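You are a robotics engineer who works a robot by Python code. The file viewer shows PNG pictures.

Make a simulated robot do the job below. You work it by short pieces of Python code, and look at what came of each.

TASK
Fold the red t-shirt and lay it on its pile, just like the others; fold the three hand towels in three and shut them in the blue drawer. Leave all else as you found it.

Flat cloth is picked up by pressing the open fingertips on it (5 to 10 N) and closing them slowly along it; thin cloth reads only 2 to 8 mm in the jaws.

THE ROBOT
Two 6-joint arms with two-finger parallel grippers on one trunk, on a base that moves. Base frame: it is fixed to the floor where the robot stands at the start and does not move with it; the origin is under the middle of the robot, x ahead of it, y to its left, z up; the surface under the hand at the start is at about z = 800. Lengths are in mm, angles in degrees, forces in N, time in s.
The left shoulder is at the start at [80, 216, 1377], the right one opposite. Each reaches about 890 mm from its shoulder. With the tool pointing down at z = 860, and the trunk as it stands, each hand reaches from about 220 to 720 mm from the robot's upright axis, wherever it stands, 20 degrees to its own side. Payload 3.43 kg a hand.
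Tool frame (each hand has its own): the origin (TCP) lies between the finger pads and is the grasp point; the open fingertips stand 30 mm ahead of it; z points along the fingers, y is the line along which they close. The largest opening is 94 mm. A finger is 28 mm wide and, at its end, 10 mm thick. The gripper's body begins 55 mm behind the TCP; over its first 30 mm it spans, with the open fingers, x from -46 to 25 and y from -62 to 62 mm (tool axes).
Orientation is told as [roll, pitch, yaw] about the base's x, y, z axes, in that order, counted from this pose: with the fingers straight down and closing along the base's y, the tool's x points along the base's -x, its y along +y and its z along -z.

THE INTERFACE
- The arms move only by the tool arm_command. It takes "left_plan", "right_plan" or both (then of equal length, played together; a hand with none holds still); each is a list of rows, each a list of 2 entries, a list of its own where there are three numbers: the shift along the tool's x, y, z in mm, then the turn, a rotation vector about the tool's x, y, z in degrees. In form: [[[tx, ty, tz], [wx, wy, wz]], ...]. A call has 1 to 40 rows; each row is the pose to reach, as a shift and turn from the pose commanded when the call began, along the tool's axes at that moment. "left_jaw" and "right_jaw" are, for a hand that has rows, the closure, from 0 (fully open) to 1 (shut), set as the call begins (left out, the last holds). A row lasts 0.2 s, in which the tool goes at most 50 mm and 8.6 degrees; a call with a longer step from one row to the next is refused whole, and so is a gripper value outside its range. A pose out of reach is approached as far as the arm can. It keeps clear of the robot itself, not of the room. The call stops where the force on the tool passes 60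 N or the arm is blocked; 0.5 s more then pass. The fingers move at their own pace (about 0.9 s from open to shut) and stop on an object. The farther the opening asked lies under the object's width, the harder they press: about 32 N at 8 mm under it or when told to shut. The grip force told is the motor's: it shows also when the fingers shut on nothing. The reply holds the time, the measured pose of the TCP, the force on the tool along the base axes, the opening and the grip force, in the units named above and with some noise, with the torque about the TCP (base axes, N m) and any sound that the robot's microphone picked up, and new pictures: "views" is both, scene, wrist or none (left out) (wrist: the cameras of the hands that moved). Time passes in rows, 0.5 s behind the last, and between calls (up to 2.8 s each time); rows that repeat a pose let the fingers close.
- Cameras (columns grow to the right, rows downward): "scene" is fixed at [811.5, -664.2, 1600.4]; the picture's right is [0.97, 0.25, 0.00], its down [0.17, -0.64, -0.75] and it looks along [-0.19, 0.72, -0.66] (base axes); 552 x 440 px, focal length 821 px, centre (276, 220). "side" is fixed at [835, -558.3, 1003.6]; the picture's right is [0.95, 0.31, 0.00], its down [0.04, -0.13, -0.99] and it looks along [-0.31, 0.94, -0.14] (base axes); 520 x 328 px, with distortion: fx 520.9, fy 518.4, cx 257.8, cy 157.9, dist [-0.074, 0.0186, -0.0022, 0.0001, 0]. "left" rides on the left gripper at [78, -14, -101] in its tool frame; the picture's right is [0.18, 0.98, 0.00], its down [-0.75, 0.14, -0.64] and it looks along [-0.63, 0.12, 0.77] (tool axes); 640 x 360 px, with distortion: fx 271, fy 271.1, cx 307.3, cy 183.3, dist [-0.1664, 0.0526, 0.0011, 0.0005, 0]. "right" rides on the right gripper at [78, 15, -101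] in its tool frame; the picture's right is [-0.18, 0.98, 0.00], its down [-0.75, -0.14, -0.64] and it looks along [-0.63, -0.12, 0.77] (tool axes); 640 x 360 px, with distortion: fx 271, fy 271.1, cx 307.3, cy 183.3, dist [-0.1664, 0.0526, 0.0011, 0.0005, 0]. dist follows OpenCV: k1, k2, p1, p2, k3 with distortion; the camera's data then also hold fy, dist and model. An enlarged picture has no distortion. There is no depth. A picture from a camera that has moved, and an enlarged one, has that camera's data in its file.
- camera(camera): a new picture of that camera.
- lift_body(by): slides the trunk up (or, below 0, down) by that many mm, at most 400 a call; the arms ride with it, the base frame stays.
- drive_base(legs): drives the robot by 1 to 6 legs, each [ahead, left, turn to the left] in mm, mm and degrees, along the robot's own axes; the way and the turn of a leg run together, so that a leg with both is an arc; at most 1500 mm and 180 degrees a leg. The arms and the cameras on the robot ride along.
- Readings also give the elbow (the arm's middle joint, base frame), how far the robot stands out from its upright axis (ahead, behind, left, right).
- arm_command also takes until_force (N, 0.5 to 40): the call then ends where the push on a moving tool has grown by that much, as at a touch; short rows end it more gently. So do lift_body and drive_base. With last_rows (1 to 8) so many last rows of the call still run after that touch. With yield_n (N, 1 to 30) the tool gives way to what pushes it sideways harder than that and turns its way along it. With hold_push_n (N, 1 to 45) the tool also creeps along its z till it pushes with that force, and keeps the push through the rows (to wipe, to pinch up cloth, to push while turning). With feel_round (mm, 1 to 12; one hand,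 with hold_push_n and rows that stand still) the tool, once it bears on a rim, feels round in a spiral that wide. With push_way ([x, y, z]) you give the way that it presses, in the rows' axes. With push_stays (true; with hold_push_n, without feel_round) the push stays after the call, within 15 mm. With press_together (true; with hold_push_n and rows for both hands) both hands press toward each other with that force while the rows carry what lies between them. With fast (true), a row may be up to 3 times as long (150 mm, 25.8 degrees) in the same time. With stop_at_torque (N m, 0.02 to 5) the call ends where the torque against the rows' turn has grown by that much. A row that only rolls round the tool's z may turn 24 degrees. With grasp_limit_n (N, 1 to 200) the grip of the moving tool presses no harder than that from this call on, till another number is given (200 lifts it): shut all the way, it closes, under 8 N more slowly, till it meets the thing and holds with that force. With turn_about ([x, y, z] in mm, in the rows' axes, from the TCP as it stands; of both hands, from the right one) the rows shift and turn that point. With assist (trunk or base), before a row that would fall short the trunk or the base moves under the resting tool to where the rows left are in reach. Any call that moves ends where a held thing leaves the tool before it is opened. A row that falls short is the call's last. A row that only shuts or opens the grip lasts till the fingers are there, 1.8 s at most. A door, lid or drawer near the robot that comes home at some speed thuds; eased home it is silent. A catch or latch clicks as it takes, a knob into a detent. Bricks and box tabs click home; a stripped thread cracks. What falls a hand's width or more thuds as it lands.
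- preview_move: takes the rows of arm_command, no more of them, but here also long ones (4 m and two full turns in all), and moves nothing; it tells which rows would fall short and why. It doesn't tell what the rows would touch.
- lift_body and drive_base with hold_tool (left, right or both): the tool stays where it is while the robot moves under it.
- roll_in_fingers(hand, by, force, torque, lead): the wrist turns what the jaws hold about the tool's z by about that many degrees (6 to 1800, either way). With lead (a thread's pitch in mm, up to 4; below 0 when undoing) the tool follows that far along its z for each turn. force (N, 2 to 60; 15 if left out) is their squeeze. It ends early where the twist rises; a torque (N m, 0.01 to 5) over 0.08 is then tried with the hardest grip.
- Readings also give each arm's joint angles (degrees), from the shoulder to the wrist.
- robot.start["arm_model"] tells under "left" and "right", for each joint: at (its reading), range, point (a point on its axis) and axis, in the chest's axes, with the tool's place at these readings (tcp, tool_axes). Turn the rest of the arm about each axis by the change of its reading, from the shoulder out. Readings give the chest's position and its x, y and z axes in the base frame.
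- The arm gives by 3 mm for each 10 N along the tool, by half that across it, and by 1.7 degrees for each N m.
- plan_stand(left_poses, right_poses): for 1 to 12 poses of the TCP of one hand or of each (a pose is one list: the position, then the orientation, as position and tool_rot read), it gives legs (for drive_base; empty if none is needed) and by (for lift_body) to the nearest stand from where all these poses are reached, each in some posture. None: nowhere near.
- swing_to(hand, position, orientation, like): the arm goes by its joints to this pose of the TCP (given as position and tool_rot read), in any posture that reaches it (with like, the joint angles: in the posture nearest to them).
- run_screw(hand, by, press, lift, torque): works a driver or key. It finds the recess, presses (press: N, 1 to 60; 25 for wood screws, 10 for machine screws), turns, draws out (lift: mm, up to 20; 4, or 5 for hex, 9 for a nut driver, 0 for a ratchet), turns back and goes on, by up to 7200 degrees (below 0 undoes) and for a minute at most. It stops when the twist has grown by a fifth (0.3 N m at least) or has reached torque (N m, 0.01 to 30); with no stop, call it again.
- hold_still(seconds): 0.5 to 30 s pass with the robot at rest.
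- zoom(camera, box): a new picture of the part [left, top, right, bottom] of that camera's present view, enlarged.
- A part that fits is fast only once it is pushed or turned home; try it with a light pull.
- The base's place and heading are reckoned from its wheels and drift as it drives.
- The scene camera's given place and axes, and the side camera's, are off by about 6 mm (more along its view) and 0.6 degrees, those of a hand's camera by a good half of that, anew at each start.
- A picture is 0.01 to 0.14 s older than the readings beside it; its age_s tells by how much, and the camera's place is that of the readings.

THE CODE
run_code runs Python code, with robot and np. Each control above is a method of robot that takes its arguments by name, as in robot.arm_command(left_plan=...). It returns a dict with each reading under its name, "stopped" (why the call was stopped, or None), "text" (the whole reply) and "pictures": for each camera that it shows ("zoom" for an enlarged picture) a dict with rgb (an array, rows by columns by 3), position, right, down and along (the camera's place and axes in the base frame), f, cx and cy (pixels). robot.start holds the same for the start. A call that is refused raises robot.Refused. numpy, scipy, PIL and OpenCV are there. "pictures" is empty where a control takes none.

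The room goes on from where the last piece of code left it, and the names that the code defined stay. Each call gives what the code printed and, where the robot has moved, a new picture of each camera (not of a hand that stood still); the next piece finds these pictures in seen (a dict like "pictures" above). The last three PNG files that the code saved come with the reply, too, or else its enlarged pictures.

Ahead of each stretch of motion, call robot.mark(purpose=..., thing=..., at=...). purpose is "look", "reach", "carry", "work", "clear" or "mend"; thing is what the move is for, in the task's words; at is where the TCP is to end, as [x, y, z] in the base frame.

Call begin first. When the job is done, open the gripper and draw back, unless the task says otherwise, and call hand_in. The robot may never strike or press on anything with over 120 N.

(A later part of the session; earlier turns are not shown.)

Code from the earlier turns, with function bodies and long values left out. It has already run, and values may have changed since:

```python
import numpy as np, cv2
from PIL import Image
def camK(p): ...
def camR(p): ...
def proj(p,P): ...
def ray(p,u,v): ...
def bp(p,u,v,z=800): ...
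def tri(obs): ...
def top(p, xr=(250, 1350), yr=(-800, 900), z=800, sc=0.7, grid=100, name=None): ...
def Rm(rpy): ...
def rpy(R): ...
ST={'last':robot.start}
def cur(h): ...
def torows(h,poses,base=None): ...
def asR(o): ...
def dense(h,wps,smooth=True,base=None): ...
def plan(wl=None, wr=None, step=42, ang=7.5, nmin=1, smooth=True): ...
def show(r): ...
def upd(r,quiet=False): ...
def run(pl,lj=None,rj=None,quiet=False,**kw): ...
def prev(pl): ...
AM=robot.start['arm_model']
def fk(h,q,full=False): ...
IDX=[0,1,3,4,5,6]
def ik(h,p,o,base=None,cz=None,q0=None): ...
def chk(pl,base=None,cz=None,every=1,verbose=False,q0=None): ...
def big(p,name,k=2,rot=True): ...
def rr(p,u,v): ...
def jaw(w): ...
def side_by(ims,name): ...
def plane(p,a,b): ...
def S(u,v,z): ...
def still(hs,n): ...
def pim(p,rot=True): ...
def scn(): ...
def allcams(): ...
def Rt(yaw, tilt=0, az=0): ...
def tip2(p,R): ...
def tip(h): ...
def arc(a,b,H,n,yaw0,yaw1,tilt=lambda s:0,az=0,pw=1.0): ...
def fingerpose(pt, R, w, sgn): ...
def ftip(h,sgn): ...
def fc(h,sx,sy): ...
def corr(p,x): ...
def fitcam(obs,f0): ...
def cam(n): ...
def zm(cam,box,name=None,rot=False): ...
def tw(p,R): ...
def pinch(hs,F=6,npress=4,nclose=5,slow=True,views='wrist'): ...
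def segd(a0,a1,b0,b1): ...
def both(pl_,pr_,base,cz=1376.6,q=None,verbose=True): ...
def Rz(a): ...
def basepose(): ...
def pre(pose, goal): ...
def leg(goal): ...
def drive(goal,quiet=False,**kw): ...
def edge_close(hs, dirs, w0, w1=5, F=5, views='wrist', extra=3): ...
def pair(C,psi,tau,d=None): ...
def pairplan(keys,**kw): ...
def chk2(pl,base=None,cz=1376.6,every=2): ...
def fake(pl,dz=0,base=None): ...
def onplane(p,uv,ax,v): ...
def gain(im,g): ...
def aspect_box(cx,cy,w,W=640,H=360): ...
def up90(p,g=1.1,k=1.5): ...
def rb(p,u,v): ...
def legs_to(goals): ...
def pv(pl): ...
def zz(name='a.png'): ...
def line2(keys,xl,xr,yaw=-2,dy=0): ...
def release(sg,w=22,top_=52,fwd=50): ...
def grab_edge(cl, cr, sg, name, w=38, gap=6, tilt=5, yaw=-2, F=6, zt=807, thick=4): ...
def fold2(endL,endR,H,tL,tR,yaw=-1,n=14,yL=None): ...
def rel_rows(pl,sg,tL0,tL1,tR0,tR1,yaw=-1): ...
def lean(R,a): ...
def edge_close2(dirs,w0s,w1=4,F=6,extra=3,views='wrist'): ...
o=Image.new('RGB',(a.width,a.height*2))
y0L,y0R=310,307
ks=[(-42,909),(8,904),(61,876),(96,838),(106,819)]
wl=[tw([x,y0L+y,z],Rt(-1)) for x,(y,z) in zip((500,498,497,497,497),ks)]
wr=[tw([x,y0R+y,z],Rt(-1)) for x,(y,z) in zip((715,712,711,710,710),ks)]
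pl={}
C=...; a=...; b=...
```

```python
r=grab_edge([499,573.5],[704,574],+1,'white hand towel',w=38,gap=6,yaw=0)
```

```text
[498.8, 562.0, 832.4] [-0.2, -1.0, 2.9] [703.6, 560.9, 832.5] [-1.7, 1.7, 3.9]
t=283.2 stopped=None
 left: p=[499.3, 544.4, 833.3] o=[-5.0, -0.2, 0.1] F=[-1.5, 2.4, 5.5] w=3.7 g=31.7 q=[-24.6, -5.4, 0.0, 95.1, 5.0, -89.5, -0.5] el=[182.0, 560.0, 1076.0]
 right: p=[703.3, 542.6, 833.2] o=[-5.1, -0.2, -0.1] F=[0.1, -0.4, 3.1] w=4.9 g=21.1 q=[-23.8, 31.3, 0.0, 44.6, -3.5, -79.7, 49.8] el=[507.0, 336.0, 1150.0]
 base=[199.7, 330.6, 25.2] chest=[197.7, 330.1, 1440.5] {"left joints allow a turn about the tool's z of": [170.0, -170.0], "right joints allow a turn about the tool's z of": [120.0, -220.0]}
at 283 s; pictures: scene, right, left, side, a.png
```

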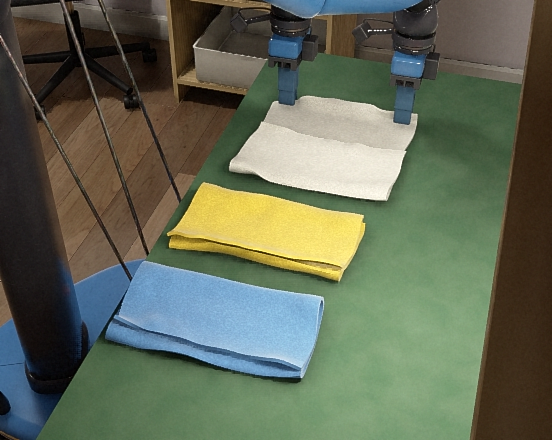

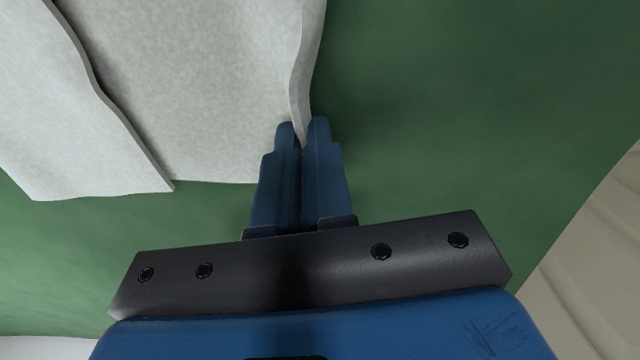

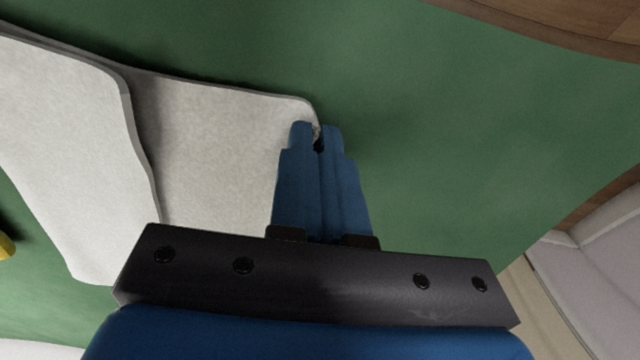

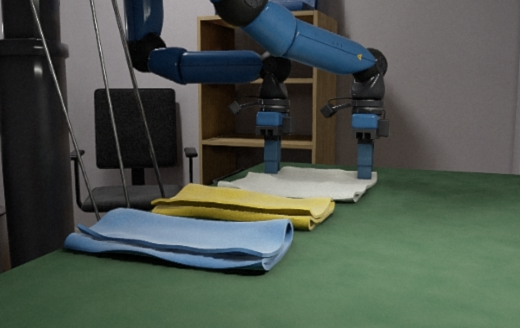

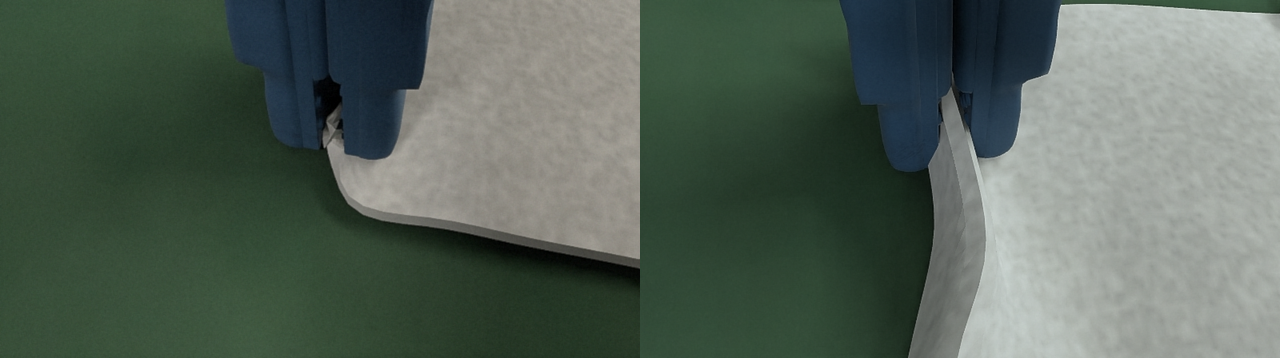

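```python
pl=fold2([486,343,823],[694,346,823],888,10,-10,yaw=-1)
rl=rel_rows(pl,-1,10,13,-10,0,yaw=-1)
ok=pv({h:pl[h]+rl[h] for h in pl})
if ok:
    robot.mark(purpose='work',thing='fold the white hand towel',at=list(pl['right'][-1][0]))
    r=run(pl)
    C=allcams(); top(C['scene'],xr=(420,820),yr=(100,720),z=815,sc=1.5,grid=50,name='t.png'); zz()
    zm('side',[200,120,400,246],'s.png')
```

```text
left hand would fall short: row 19 (row 19: the arm would meet the robot's body; short by 15.0 mm and 1.0 degrees; no clear posture reaches the last pose from here; it does with the base 0.0 mm ahead and -100.0 to the left; it does with the tool turned by [-11.0, -10.0, 2.0] degrees about the base axes; with assist the robot looks for a place from which the rows are in reach)
at 283 s; pictures: scene, side
```

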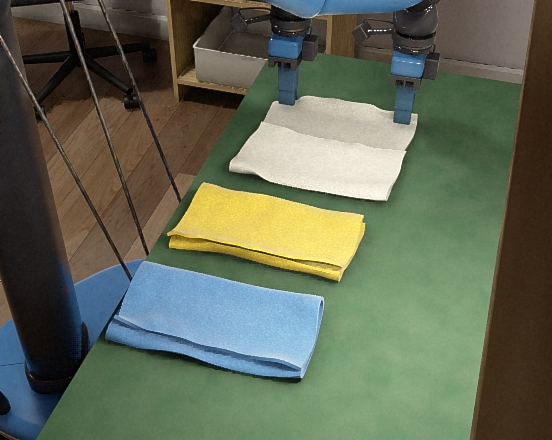

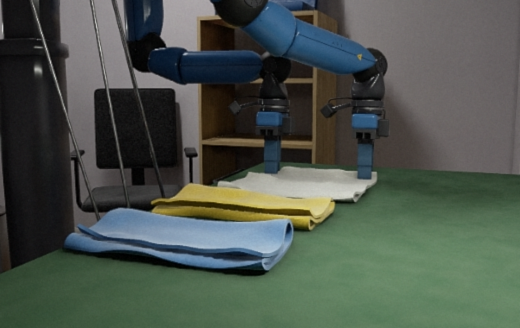

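```python
for t0,t1 in ((12,18),(13,22),(15,25)):
    pl=fold2([486,343,823],[694,346,823],888,t0,-10,yaw=-1)
    rl=rel_rows(pl,-1,t0,t1,-10,0,yaw=-1)
    ok=pv({h:pl[h]+rl[h] for h in pl})
    if ok: break
print(t0,t1,ok)
if ok:
    robot.mark(purpose='work',thing='fold the white hand towel',at=list(pl['right'][-1][0]))
    r=run(pl)
    C=allcams(); top(C['scene'],xr=(420,820),yr=(100,720),z=815,sc=1.5,grid=50,name='t.png'); zz()
    zm('side',[200,120,400,246],'s.png')
```

```text
12 18 True
t=286.5 stopped=None
 left: p=[484.5, 349.5, 849.8] o=[-11.7, 0.2, -1.2] F=[-0.3, 0.3, 2.8] w=3.7 g=31.5 q=[-54.0, -0.8, 0.0, 92.6, 10.5, -86.5, 27.5] el=[207.0, 545.0, 1078.0]
 right: p=[694.2, 342.1, 850.0] o=[9.9, -0.1, -0.7] F=[-1.5, 0.1, 3.0] w=4.8 g=21.1 q=[2.7, 0.4, 0.0, 91.4, 9.1, -87.9, 23.2] el=[399.0, 185.0, 1079.0]
 base=[199.7, 330.6, 25.2] chest=[198.2, 330.8, 1440.5] {"left joints allow a turn about the tool's z of": [200.0, -140.0], "right joints allow a turn about the tool's z of": [140.0, -190.0]}
at 286 s; pictures: scene, right, left, side, t.png, a.png, s.png
```

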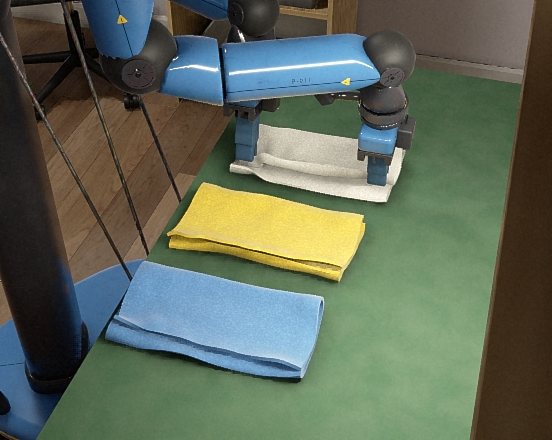

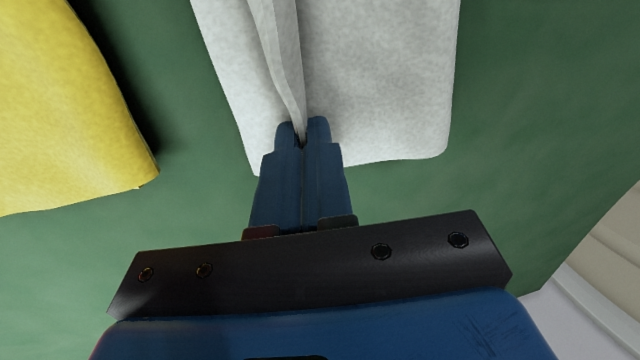

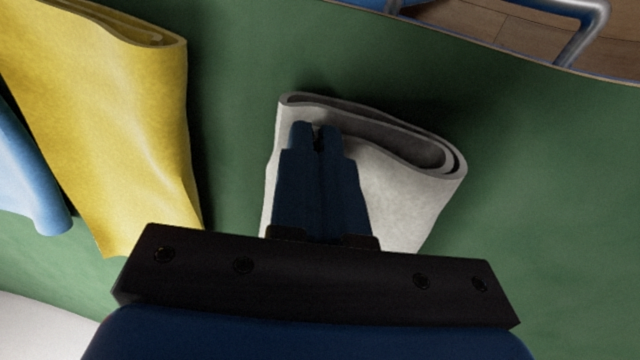

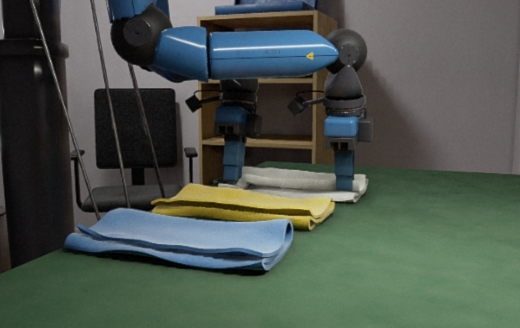

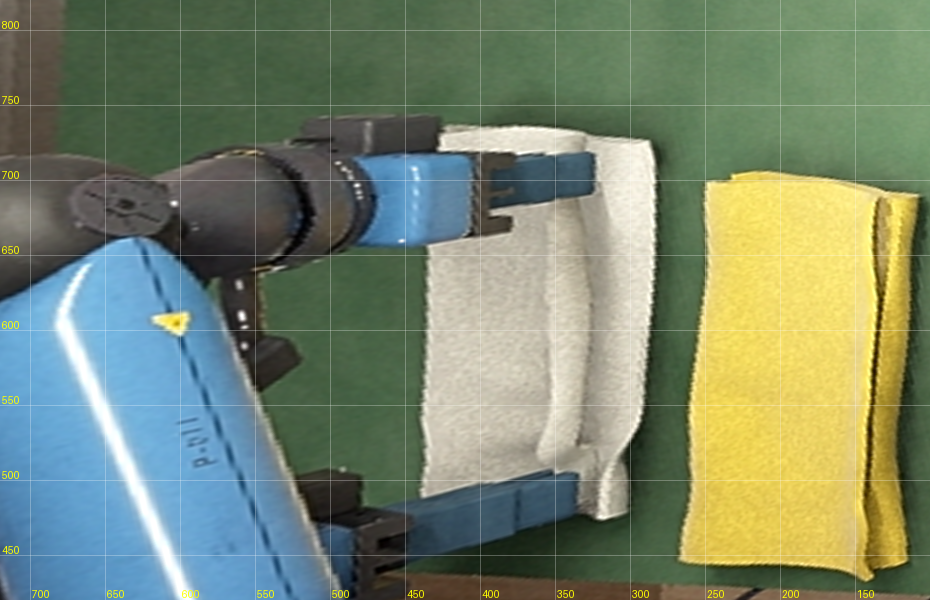

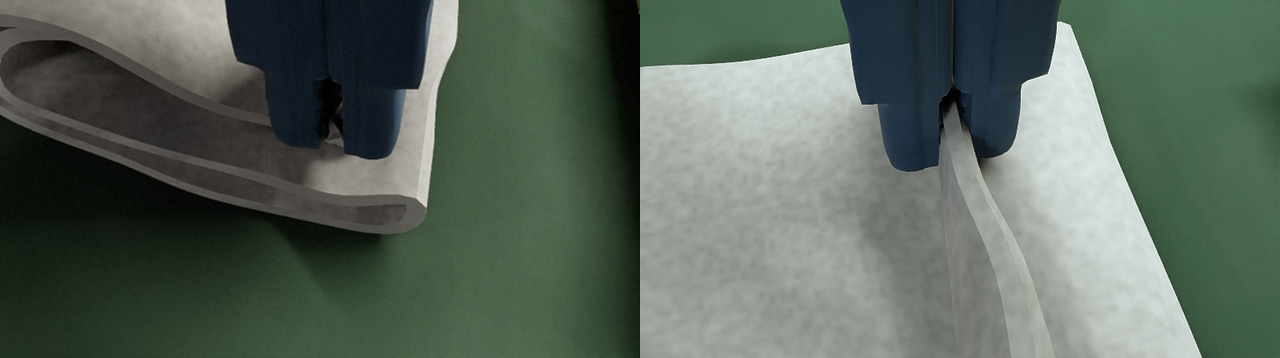

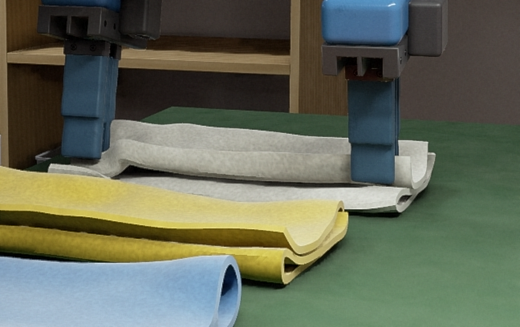

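```python
robot.mark(purpose='clear',thing='white hand towel',at=list(rl['right'][-1][0]))
r=run(rl,lj=jaw(28),rj=jaw(28))
C=allcams(); top(C['scene'],xr=(380,820),yr=(-100,520),z=815,sc=1.5,grid=50,name='t.png')
zm('side',[200,120,400,246],'s.png')
```

```text
t=288.4 stopped=None
 left: p=[486.9, 341.6, 903.5] o=[-16.4, 0.1, -1.1] F=[0.8, -1.8, 0.1] w=27.9 g=0.1 q=[-52.6, -1.3, 0.0, 102.0, 14.7, -93.3, 28.1] el=[205.0, 546.0, 1077.0]
 right: p=[694.7, 333.7, 904.9] o=[3.1, 0.3, -1.2] F=[0.4, -0.5, -2.4] w=27.9 g=0.0 q=[0.4, 1.8, 0.0, 100.3, 3.0, -101.0, 26.6] el=[406.0, 190.0, 1080.0]
 base=[199.7, 330.6, 25.2] chest=[198.8, 330.4, 1440.4] {"left joints allow a turn about the tool's z of": [200.0, -140.0], "right joints allow a turn about the tool's z of": [140.0, -190.0]}
at 288 s; pictures: scene, right, left, side, t.png, s.png
```

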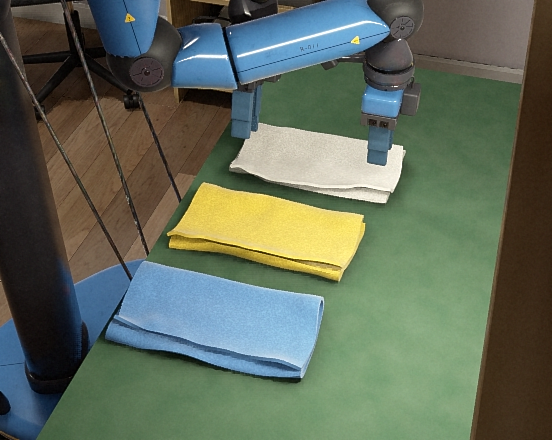

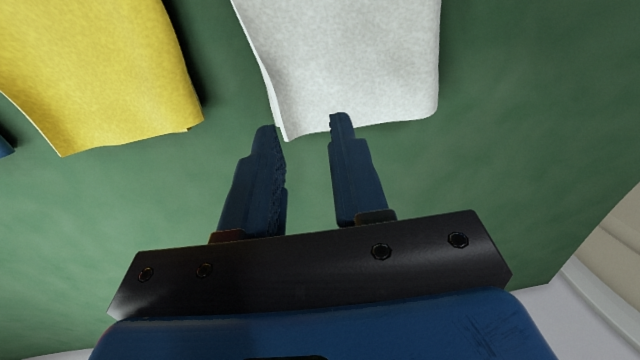

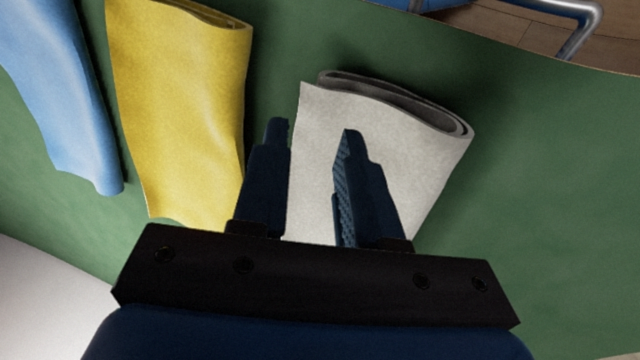

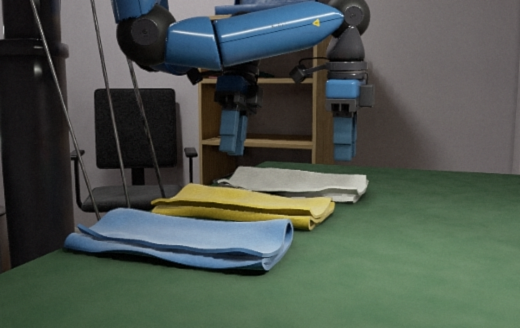

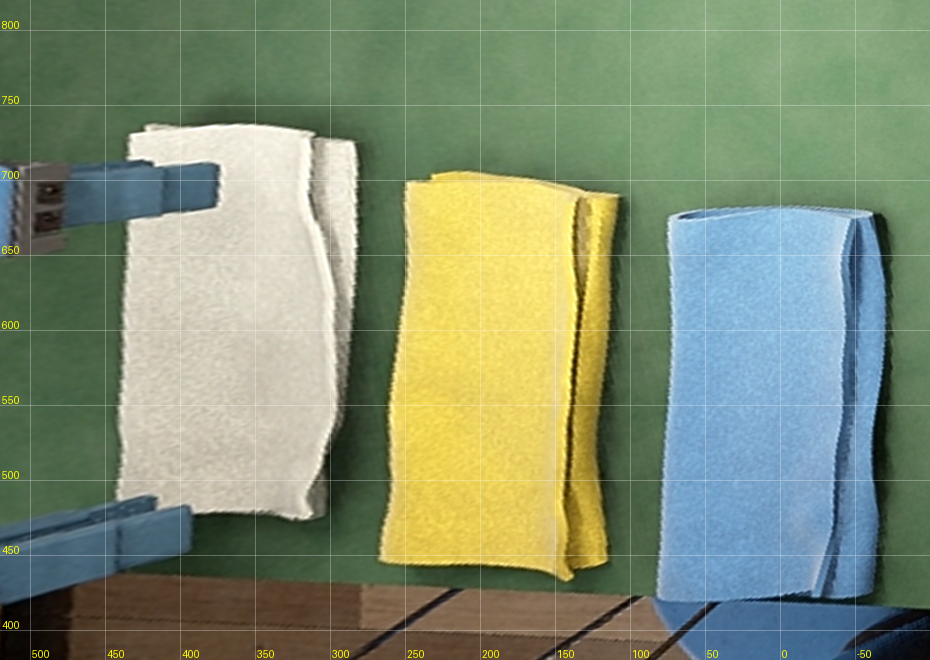

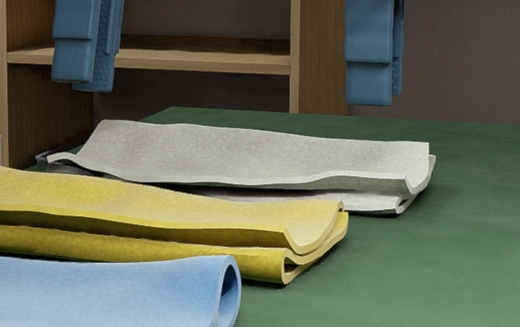

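```python
print([ (a, AM['left']['range'][a]) for a in range(7)])
print([ (a, AM['right']['range'][a]) for a in range(7)])
P1=cam('left'); H1=zm('left',[380,0,640,146],'h.png',rot=False)
print(P1['position'])
pim(cam('scene')).resize((1104,880),Image.LANCZOS).save('sc.png')
```

```text
[(0, [-107.0, 107.0]), (1, [-66.0, 124.0]), (2, [0.0, 0.0]), (3, [2.0, 147.0]), (4, [-164.0, 164.0]), (5, [-115.0, 115.0]), (6, [-172.0, 172.0])]
[(0, [-107.0, 107.0]), (1, [-66.0, 124.0]), (2, [0.0, 0.0]), (3, [2.0, 147.0]), (4, [-164.0, 164.0]), (5, [-115.0, 115.0]), (6, [-172.0, 172.0])]
[ 409.4  357.9 1004.2]
at 288 s; pictures: h.png, sc.png
```

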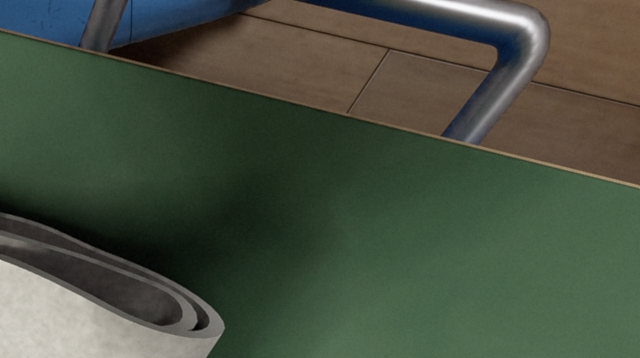

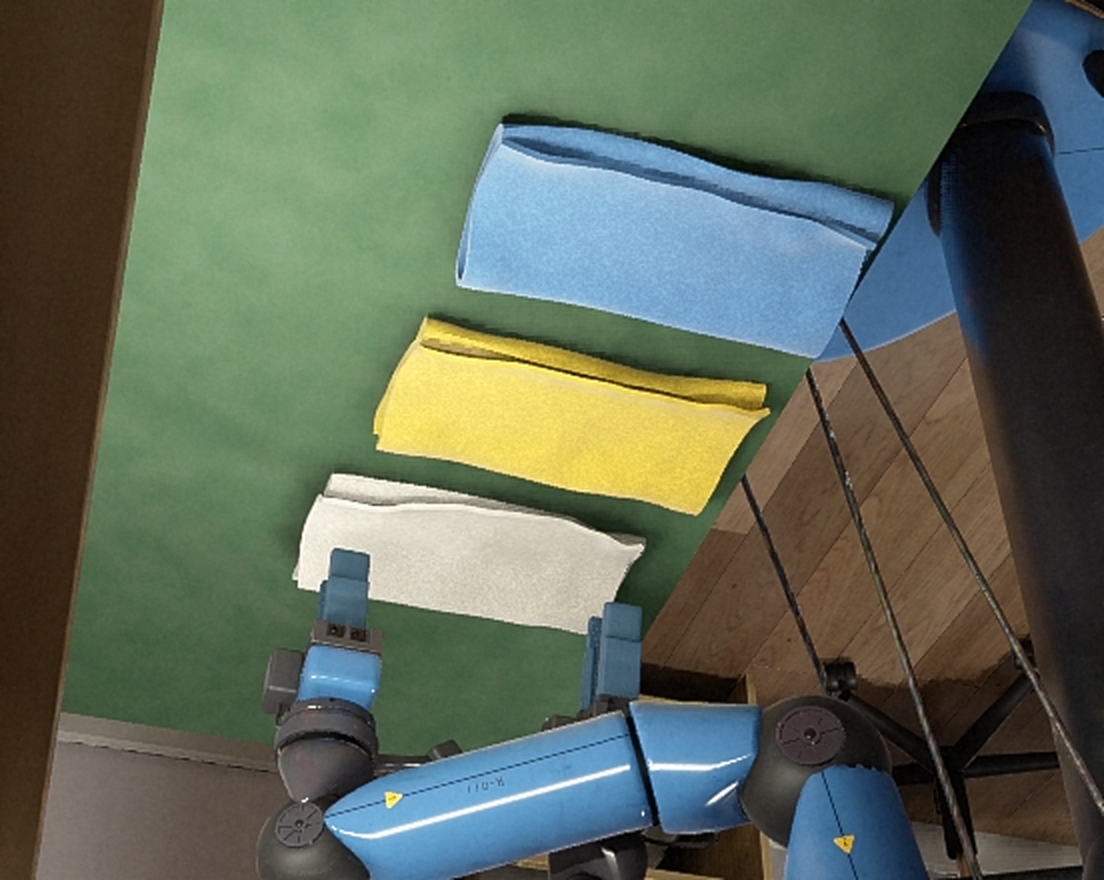

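```python
top(P1,xr=(340,500),yr=(300,560),z=718,sc=4,grid=20,name='h.png')
def test(L,R_,base,cz,verbose=True):
    dz=ST['last']['chest position'][2]-cz
    pl={}
    for h,ps in (('left',L),('right',R_)):
        if ps: pl[h]=[(pre(p,base)[0]+[0,0,dz],pre(p,base)[1]) for p in ps]
    r=robot.preview_move(**{h+'_plan':torows(h,ps) for h,ps in pl.items()})
    ok=r['text'].startswith('every')
    if verbose and not ok: print('   ',r['text'][:260])
    return ok
def Rh(t,yaw): return Rt(yaw,t,0)
for base in ([200,10,60],[200,10,45],[170,10,60]):
  for yaw in (90,-90):
    for t in (35,50):
        out=[]
        q=None
        for x in (388,230,70):
            qq,e,P=ik('left',[x,440,725],Rh(t,yaw),base=base,cz=1320,q0=q if q is not None else [-20,10,0,80,0,-60,yaw*0.5]); q=qq
            out.append((round(e),np.round(qq[IDX]).astype(int).tolist()))
        print(base,yaw,t,out)
```

```text
[200, 10, 60] 90 35 [(0, [-11, -3, 88, 29, -64, 33]), (0, [17, -14, 99, 35, -78, 8]), (0, [52, -12, 97, 33, -98, -21])]
[200, 10, 60] 90 50 [(0, [-5, -5, 84, 49, -56, 15]), (0, [26, -14, 91, 51, -79, -7]), (0, [59, -8, 87, 44, -104, -28])]
[200, 10, 60] -90 35 [(0, [-11, -3, 88, 29, -64, -147]), (1, [17, -14, 99, 35, -78, -172]), (92, [35, -15, 106, 27, -94, -172])]
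[200, 10, 60] -90 50 [(0, [-5, -5, 84, 49, -56, -165]), (42, [19, -15, 98, 46, -77, -172]), (122, [42, -12, 103, 41, -100, -172])]
[200, 10, 45] 90 35 [(0, [8, -12, 96, 30, -65, 29]), (0, [43, -20, 103, 35, -83, -2]), (0, [79, -13, 98, 29, -104, -32])]
[200, 10, 45] 90 50 [(0, [15, -13, 91, 50, -60, 10]), (0, [53, -18, 95, 49, -88, -15]), (0, [86, -8, 86, 38, -111, -37])]
[200, 10, 45] -90 35 [(0, [8, -12, 96, 30, -65, -151]), (28, [36, -20, 106, 32, -81, -172]), (127, [54, -17, 110, 24, -97, -172])]
[200, 10, 45] -90 50 [(0, [15, -13, 91, 50, -60, -170]), (68, [39, -20, 104, 43, -82, -172]), (154, [64, -12, 106, 40, -107, -172])]
[170, 10, 60] 90 35 [(0, [-14, 1, 84, 28, -62, 36]), (0, [11, -13, 98, 34, -75, 13]), (0, [46, -14, 98, 34, -94, -16])]
[170, 10, 60] 90 50 [(0, [-9, -2, 81, 48, -53, 18]), (0, [19, -13, 91, 51, -74, -2]), (0, [54, -10, 89, 45, -100, -24])]
[170, 10, 60] -90 35 [(0, [-14, 1, 84, 28, -62, -144]), (0, [11, -13, 98, 34, -75, -167]), (75, [31, -15, 105, 28, -91, -172])]
[170, 10, 60] -90 50 [(0, [-9, -2, 81, 48, -53, -162]), (29, [14, -14, 95, 47, -72, -172]), (107, [37, -13, 103, 41, -95, -172])]
at 288 s; pictures: h.png
```

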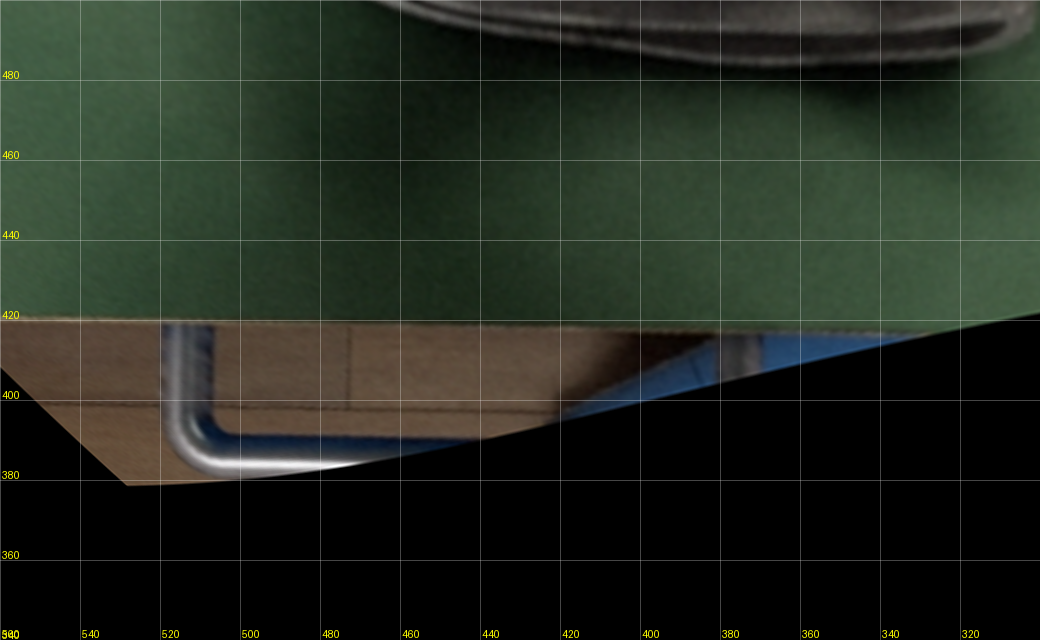

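```python
def pk(xl,xr,y,t=5,z=808): return tw([xl,y,z],Rt(0,t,90)),tw([xr,y,z],Rt(0,t,90))
for hd in (45,55,65):
    print('heading',hd)
    for name,(xl,xr,y),yb in (('white',(505,685,330),10),('yellow',(475,660,145),-120),('blue',(455,640,-30),-280)):
        L,R_=pk(xl,xr,y)
        q,el,er,d=both(L,R_,[200,yb,hd],1380,q=([-40,10,0,80,0,-90,20],[-10,20,0,70,0,-90,40]),verbose=False)
        L2,R2=pk(xl,xr,y,z=960,t=20)
        q2,el2,er2,d2=both(L2,R2,[200,yb,hd],1380,q=q,verbose=False)
        print(name,round(el),round(er),round(d),np.round(q[0][IDX]),np.round(q[1][IDX]),'| up',round(el2),round(er2),round(d2))
    for y,z,t,yb in ((540,680,15,10),(620,800,25,10),(390,680,15,-20),(245,680,0,-120)):
        L,R_=pk(170,355,y,t,z)
        q,el,er,d=both(L,R_,[200,yb,hd],1300,q=([0,10,0,80,0,-90,20],[-30,20,0,70,0,-90,90]),verbose=False)
        print('place',y,round(el),round(er),round(d),np.round(q[0][IDX]),np.round(q[1][IDX]))
```

```text
heading 45
white 0 0 102 [-32.   9.  90.  -5. -98. -13.] [-10.  21.  74.   3. -90.  55.] | up 20 0 102
yellow 0 0 107 [ -40.    3.   98.   -5. -100.   -6.] [ -9.  11.  88.   3. -95.  54.] | up 36 0 107
blue 0 0 107 [ -42.   -1.  102.   -5. -101.   -4.] [-10.   7.  93.   3. -96.  55.] | up 42 0 107
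place 540 0 6 107 [ 31. -14. 104.  -4. -76. -75.] [-50.  49.  12.  -2. -46.  97.]
place 620 0 0 107 [ 33.  -6. 117.  -5. -86. -78.] [-50.  50.  33.  -3. -57.  96.]
place 390 0 0 107 [ 20. -32. 116.  -7. -71. -63.] [-52.  16.  71.  -2. -72.  97.]
place 245 0 0 107 [ 22. -29. 117.  -0. -87. -67.] [-52.  18.  69.   0. -87.  97.]
heading 55
white 0 0 102 [-41.  15.  82.  -5. -96. -15.] [  1.  14.  83.   3. -93.  54.] | up 9 0 102
yellow 0 0 107 [-47.   9.  91.  -5. -99.  -9.] [  3.   5.  96.   3. -96.  52.] | up 27 0 107
blue 0 0 107 [ -49.    5.   95.   -5. -100.   -7.] [  2.   1. 100.   3. -97.  53.] | up 33 0 107
place 540 0 0 107 [ 15.  -9. 100.  -5. -77. -70.] [-42.  34.  42.  -2. -61.  98.]
place 620 0 0 107 [ 18.  -2. 112.  -7. -86. -74.] [-42.  38.  53.  -3. -67.  97.]
place 390 0 0 107 [  3. -26. 113.  -8. -75. -57.] [-44.   9.  80.  -3. -74. 100.]
place 245 0 0 107 [  5. -24. 114.   0. -90. -60.] [-44.  12.  78.   0. -90.  99.]
heading 65
white 0 0 102 [-49.  21.  73.  -5. -93. -17.] [ 14.   8.  91.   3. -95.  52.] | up 0 0 102
yellow 0 0 107 [-54.  14.  83.  -5. -96. -11.] [ 16.  -1. 102.   3. -97.  49.] | up 15 0 107
blue 0 0 107 [-56.  10.  88.  -5. -98. -10.] [ 15.  -5. 106.   3. -98.  50.] | up 22 0 107
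place 540 0 0 107 [  2.  -4.  95.  -6. -78. -66.] [-34.  24.  58.  -2. -68.  99.]
place 620 0 0 107 [  4.   4. 106.  -9. -86. -70.] [-33.  30.  67.  -4. -73.  98.]
place 390 0 0 107 [-10. -20. 109.  -9. -77. -54.] [-36.   3.  87.  -3. -76. 102.]
place 245 0 0 107 [ -8. -18. 110.   0. -91. -57.] [-36.   6.  86.   0. -92. 101.]
at 288 s; pictures: none, as the robot has not moved
```

```python
S=cam('scene'); D=cam('side')
a=Image.fromarray(gain(S['rgb'],1.6) if False else np.clip(S['rgb']*1.5,0,255).astype(np.uint8)).crop((0,0,276,440)).resize((690,1100),Image.LANCZOS)
b=Image.fromarray(np.clip(D['rgb']*1.8,0,255).astype(np.uint8)).crop((0,0,200,328)).resize((670,1100),Image.LANCZOS)
side_by([a,b],'r.png')
```

```text
at 288 s; pictures: r.png
```

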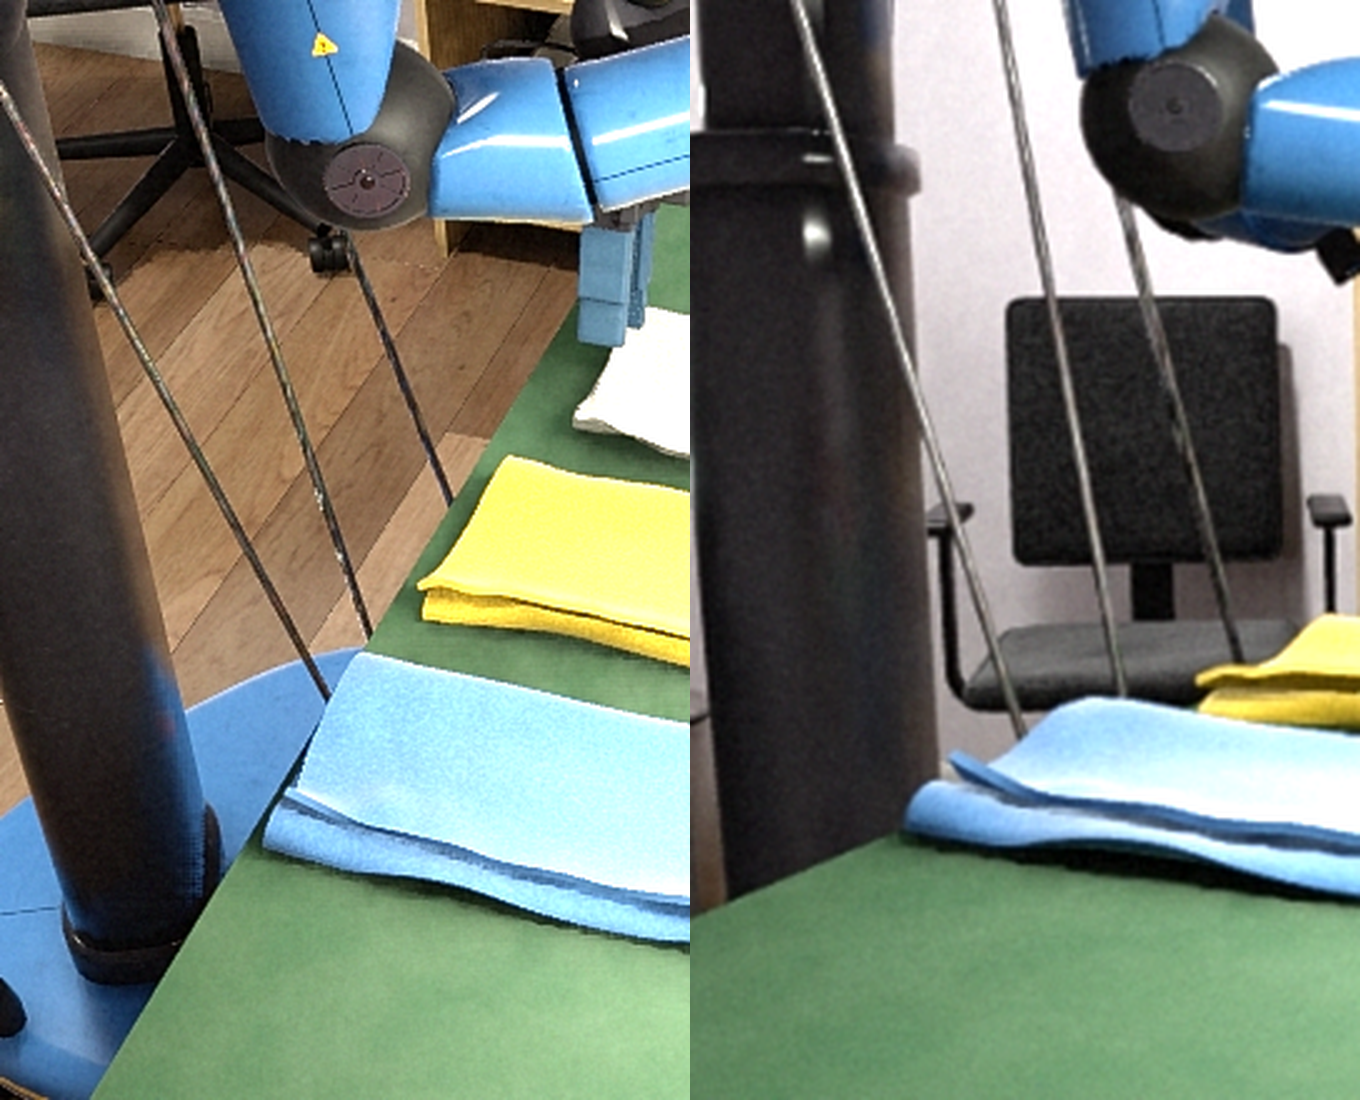

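```python
def plane(p,a,b):
    n=np.cross(ray(p,*a),ray(p,*b)); n/=np.linalg.norm(n); return n,n@np.array(p['position'])
sc=[((5,100),(328,697)),((165,10),(369,635)),((352,255),(452,503))]
sd=[((797,5),(1023,735)),((1001,5),(1120,693)),((1125,205),(1238,660))]
b=basepose()
for s_,d_ in zip(sc,sd):
    n1,c1=plane(S,*[(u/2.5,v/2.5) for u,v in s_]); n2,c2=plane(D,*[((u-690)/3.35,v/3.354) for u,v in d_])
    for z in (650,720,800,1000):
        X=np.linalg.solve(np.array([n1,n2,[0,0,1]]),[c1,c2,z])
        rel=Rz(-b[2])[:2,:2]@(X[:2]-(b[:2]+[10,-12]))
        print(z,X.round(),'rel',rel.round(),'r',round(np.linalg.norm(rel)),'az',round(np.degrees(np.arctan2(rel[1],rel[0]))))
```

```text
650 [384. 139. 650.] rel [  81. -237.] r 250 az -71
720 [352. 151. 720.] rel [  57. -212.] r 219 az -75
800 [315. 165. 800.] rel [  30. -184.] r 186 az -81
1000 [ 222.  200. 1000.] rel [ -39. -112.] r 119 az -109
650 [239. 409. 650.] rel [65. 69.] r 95 az 47
720 [275. 339. 720.] rel [ 68. -10.] r 68 az -8
800 [316. 259. 800.] rel [ 71. -99.] r 122 az -54
1000 [ 419.   59. 1000.] rel [  79. -324.] r 334 az -76
650 [326. 433. 650.] rel [154.  54.] r 163 az 19
720 [312. 428. 720.] rel [139.  55.] r 149 az 22
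800 [295. 422. 800.] rel [121.  57.] r 134 az 25
1000 [ 253.  408. 1000.] rel [78. 63.] r 100 az 39
at 288 s; pictures: none, as the robot has not moved
```

```python
o=np.r_[b[:2]+[10,-12],0]; ax=Rz(b[2])[:,0]
for s_,d_ in zip(sc,sd):
    n1,c1=plane(S,*[(u/2.5,v/2.5) for u,v in s_]); n2,c2=plane(D,*[((u-690)/3.35,v/3.354) for u,v in d_])
    for z,ah in ((650,155),(720,140),(800,122)):
        X=np.linalg.solve(np.array([n1,ax,[0,0,1]]),[c1,ax@o+ah,z]); Y=np.linalg.solve(np.array([n2,ax,[0,0,1]]),[c2,ax@o+ah,z])
        print(z,(Rz(-b[2])@(X-o)).round(),(Rz(-b[2])@(Y-o)).round())
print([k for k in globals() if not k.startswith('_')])
```

```text
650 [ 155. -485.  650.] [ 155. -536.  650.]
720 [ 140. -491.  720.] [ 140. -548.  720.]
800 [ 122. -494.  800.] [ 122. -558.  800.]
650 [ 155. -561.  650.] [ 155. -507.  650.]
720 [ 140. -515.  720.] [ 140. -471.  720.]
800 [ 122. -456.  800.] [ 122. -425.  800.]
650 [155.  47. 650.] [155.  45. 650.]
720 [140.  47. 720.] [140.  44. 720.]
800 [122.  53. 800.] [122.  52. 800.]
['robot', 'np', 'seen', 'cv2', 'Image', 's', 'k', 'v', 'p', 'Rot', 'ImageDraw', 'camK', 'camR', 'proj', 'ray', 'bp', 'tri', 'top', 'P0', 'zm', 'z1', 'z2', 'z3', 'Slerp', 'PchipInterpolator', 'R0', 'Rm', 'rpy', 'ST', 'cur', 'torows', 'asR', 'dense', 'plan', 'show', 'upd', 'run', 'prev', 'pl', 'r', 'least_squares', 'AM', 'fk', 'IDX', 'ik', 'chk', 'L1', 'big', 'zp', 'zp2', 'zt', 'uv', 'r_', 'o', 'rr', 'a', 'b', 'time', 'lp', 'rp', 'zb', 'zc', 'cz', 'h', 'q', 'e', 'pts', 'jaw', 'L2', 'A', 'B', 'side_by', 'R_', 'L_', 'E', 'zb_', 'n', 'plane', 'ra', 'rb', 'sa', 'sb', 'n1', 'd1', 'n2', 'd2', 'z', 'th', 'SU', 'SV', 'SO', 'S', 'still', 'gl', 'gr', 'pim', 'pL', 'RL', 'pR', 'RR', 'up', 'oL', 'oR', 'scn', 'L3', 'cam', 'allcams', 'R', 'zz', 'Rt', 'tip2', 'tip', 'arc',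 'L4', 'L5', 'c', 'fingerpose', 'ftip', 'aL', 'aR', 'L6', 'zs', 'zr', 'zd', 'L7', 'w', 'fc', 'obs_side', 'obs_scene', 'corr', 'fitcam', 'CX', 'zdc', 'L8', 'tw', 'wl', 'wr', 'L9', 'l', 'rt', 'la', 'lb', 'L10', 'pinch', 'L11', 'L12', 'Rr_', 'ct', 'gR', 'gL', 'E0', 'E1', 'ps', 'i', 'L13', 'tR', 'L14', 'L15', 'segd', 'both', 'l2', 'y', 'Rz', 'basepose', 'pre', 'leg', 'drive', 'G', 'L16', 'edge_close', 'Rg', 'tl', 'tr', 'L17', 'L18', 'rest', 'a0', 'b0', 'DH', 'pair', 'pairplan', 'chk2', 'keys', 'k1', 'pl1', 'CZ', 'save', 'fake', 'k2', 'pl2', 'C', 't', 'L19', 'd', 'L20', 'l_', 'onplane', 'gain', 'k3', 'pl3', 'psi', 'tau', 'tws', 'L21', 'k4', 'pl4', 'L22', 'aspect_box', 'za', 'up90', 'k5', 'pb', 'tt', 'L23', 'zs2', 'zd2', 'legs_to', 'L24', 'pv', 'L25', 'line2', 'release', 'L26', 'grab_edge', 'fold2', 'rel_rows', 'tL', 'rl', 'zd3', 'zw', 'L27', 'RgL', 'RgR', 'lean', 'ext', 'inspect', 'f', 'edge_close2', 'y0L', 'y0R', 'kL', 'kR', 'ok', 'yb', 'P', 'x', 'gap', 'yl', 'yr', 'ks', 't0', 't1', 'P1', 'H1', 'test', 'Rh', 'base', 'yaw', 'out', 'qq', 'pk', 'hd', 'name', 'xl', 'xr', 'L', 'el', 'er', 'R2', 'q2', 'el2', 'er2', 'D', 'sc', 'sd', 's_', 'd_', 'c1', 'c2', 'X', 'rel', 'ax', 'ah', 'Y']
at 288 s; pictures: none, as the robot has not moved
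```

```python
G=[192,0,55]
hs=[([345,444,800],Rh(35,90)),([385,444,745],Rh(35,90)),([230,446,745],Rh(35,90)),([60,448,745],Rh(35,90))]
for cz in (1440,1400):
    print(cz,[round(ik('left',*p,base=G,cz=cz,q0=[0,0,0,90,30,-70,10])[1]) for p in hs], test(hs,None,G,cz))
print(leg(G))
```

```text
1440 [0, 0, 0, 0] True
1400 [0, 0, 0, 0] True
[-221.323358586435, -250.7398998430674, 29.800000000000004]
at 288 s; pictures: scene, side
```

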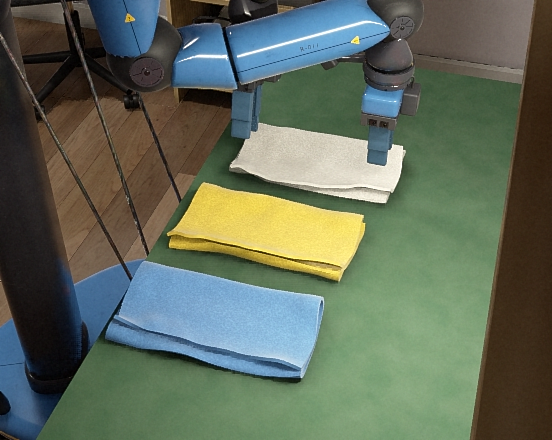

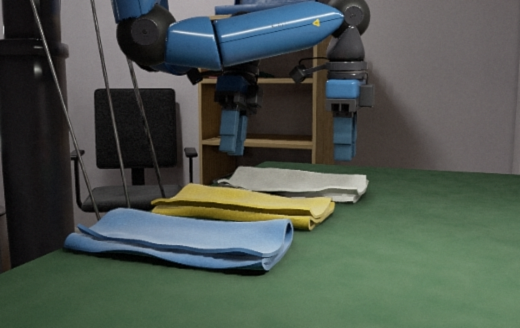

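```python
robot.mark(purpose='reach',thing='blue drawer handle',at=[338,444,812])
r=drive(G)
wl=[([395,300,900],Rt(58,12,0)),([338,444,812],Rh(35,90))]
pl=plan(wl,None,step=44,ang=8)
print(len(pl['left']))
if pv(pl):
    r=run(pl,lj=jaw(30))
    P2=cam('left'); pim(P2,False).resize((1280,720),Image.LANCZOS).save('h.png')
```

```text
t=291.4 stopped=None
 left: p=[438.1, 152.7, 903.3] o=[-16.5, 0.1, 29.0] F=[-0.4, -1.1, 0.3] w=27.9 g=0.1 q=[-52.6, -1.2, 0.0, 102.0, 14.7, -93.3, 28.1] el=[91.9, 187.0, 1077.0]
 right: p=[621.6, 250.3, 904.6] o=[3.1, 0.3, 28.9] F=[-0.7, 1.0, -0.3] w=27.9 g=0.1 q=[0.5, 1.8, 0.0, 100.3, 3.0, -101.0, 26.5] el=[445.0, -20.0, 1080.0]
 base=[193.8, -3.7, 55.1] chest=[194.2, -0.8, 1440.4] 
9
t=293.8 stopped=None
 left: p=[338.0, 443.0, 812.9] o=[-35.0, -0.2, 90.0] F=[0.5, -0.3, -0.7] w=30.8 g=0.0 q=[3.2, -6.4, 0.0, 85.7, 33.0, -63.3, 20.5] el=[61.0, 182.0, 1076.0]
 right: p=[622.1, 248.7, 904.8] o=[3.1, 0.3, 28.9] F=[0.6, 0.7, 0.5] w=27.9 g=0.0 q=[0.5, 1.8, 0.0, 100.3, 3.0, -101.0, 26.5] el=[445.0, -21.0, 1080.0]
 base=[193.8, -4.1, 55.1] chest=[194.8, -3.3, 1440.4] {"left joints allow a turn about the tool's z of": [190.0, -150.0]}
at 294 s; pictures: scene, right, left, side, h.png
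```

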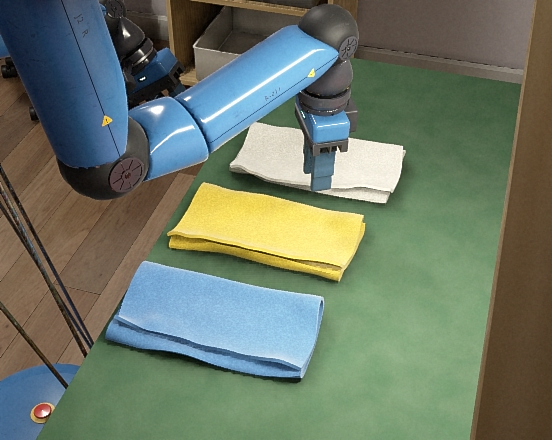

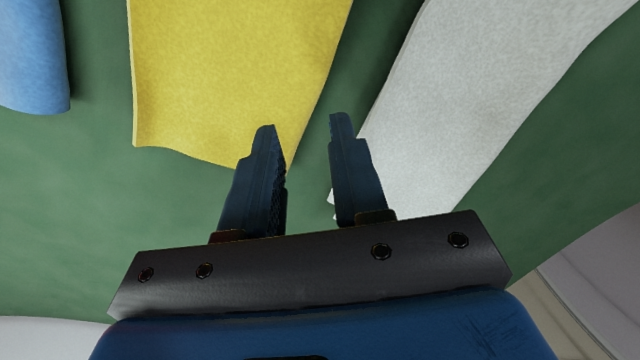

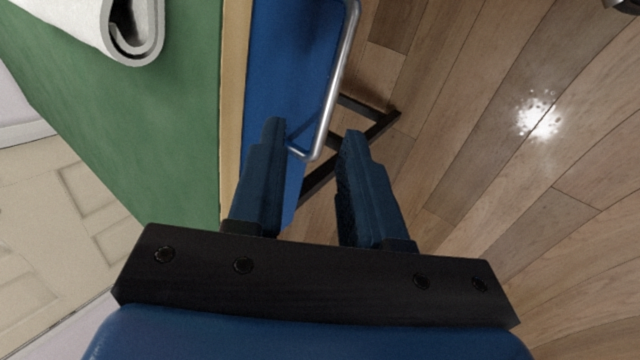

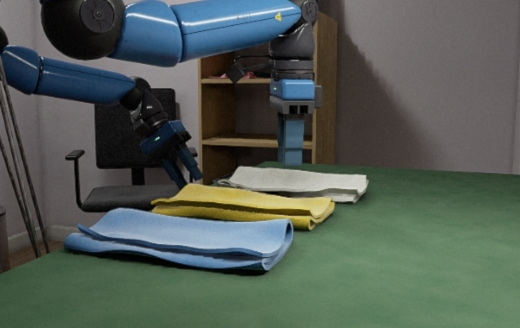

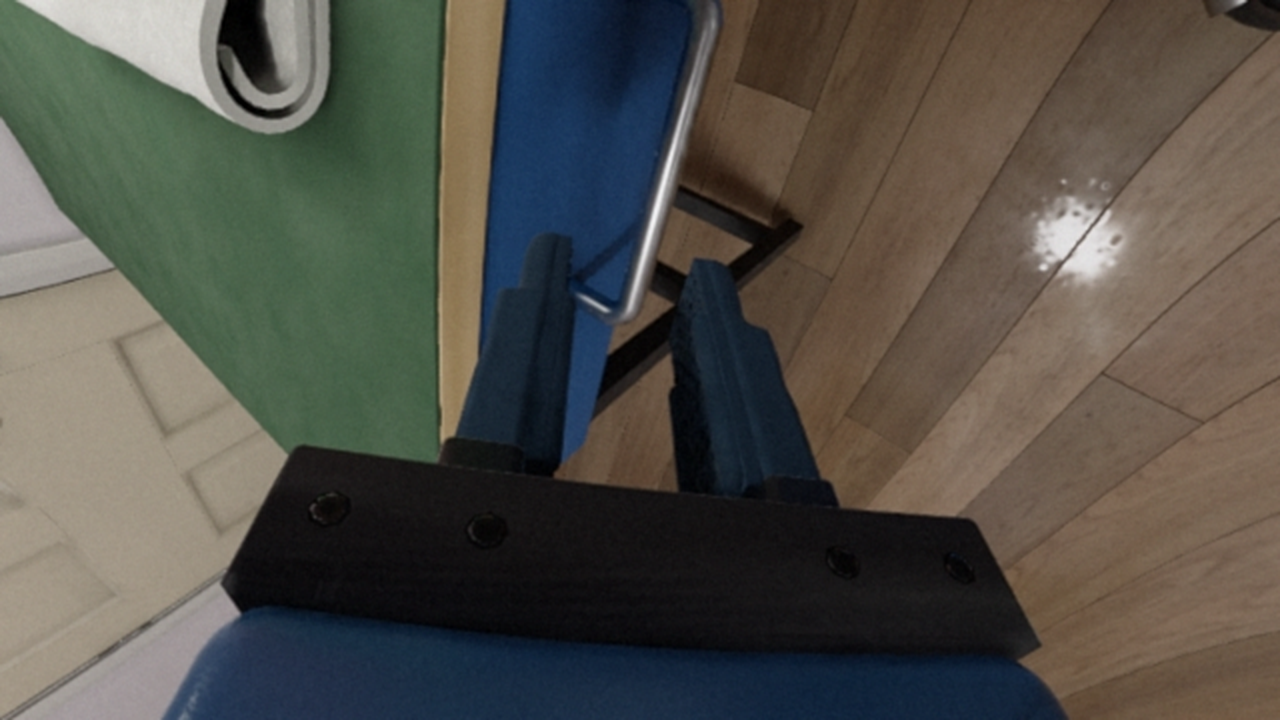

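```python
H2=zm('left',[170,0,490,180],'h.png')
n1,c1=plane(H1,(360,3),(500,22)); n2,c2=plane(P2,(703/2,40/2),(630/2,290/2))
for y in (400,444,490):
    print(np.linalg.solve(np.array([n1,n2,[0,1,0]]),[c1,c2,y]).round(1))
print(tri([(H1,531,27),(P2,311.5,156.5)]))
# table edge
for uv in ((445/2,10/2),(440/2,400/2)): print(bp(P2,*uv,800).round(1))
for uv in ((505/2,10/2),(482/2,340/2)): print('front top',onplane(P2,uv,0,420).round(1))
```

```text
[389.7 400.  698.1]
[387.9 444.  706.3]
[386.  490.  714.9]
(array([386. , 507.6, 716.3]), [2.349978442860401, 2.349978442860596])
[413.1 384.8 800. ]
[415.7 524.8 800. ]
front top [420.  385.7 771.3]
front top [420.  511.1 772.6]
at 294 s; pictures: h.png
```

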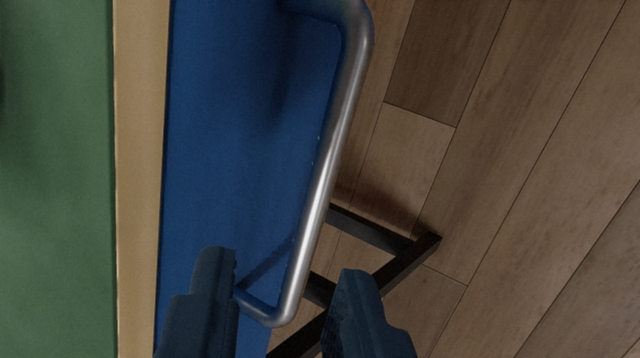

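```python
n2,c2=plane(H2,(355,50),(292,290))
for z in (710,716,722):
    print([np.linalg.solve(np.array([n2,[0,0,1],[0,1,0]]),[c2,z,y]).round(1) for y in (390,444,500)], 'corners',bp(H2,357,16,z).round(1),bp(H2,280,320,z).round(1),'post base',bp(H2,285,3,z).round(1),bp(H2,237,293,z).round(1))
```

```text
[array([384.6, 390. , 710. ]), array([385.6, 444. , 710. ]), array([386.5, 500. , 710. ])] corners [387.1 373.2 710. ] [389.2 511.2 710. ] post base [418.9 375.  710. ] [420.  509.2 710. ]
[array([381.8, 390. , 716. ]), array([382.7, 444. , 716. ]), array([383.7, 500. , 716. ])] corners [384.1 372.9 716. ] [386.1 506.6 716. ] post base [414.9 374.7 716. ] [416.  504.8 716. ]
[array([378.9, 390. , 722. ]), array([379.8, 444. , 722. ]), array([380.8, 500. , 722. ])] corners [381.1 372.7 722. ] [383.1 502.1 722. ] post base [411.  374.4 722. ] [412.  500.3 722. ]
at 294 s; pictures: none, as the robot has not moved
```

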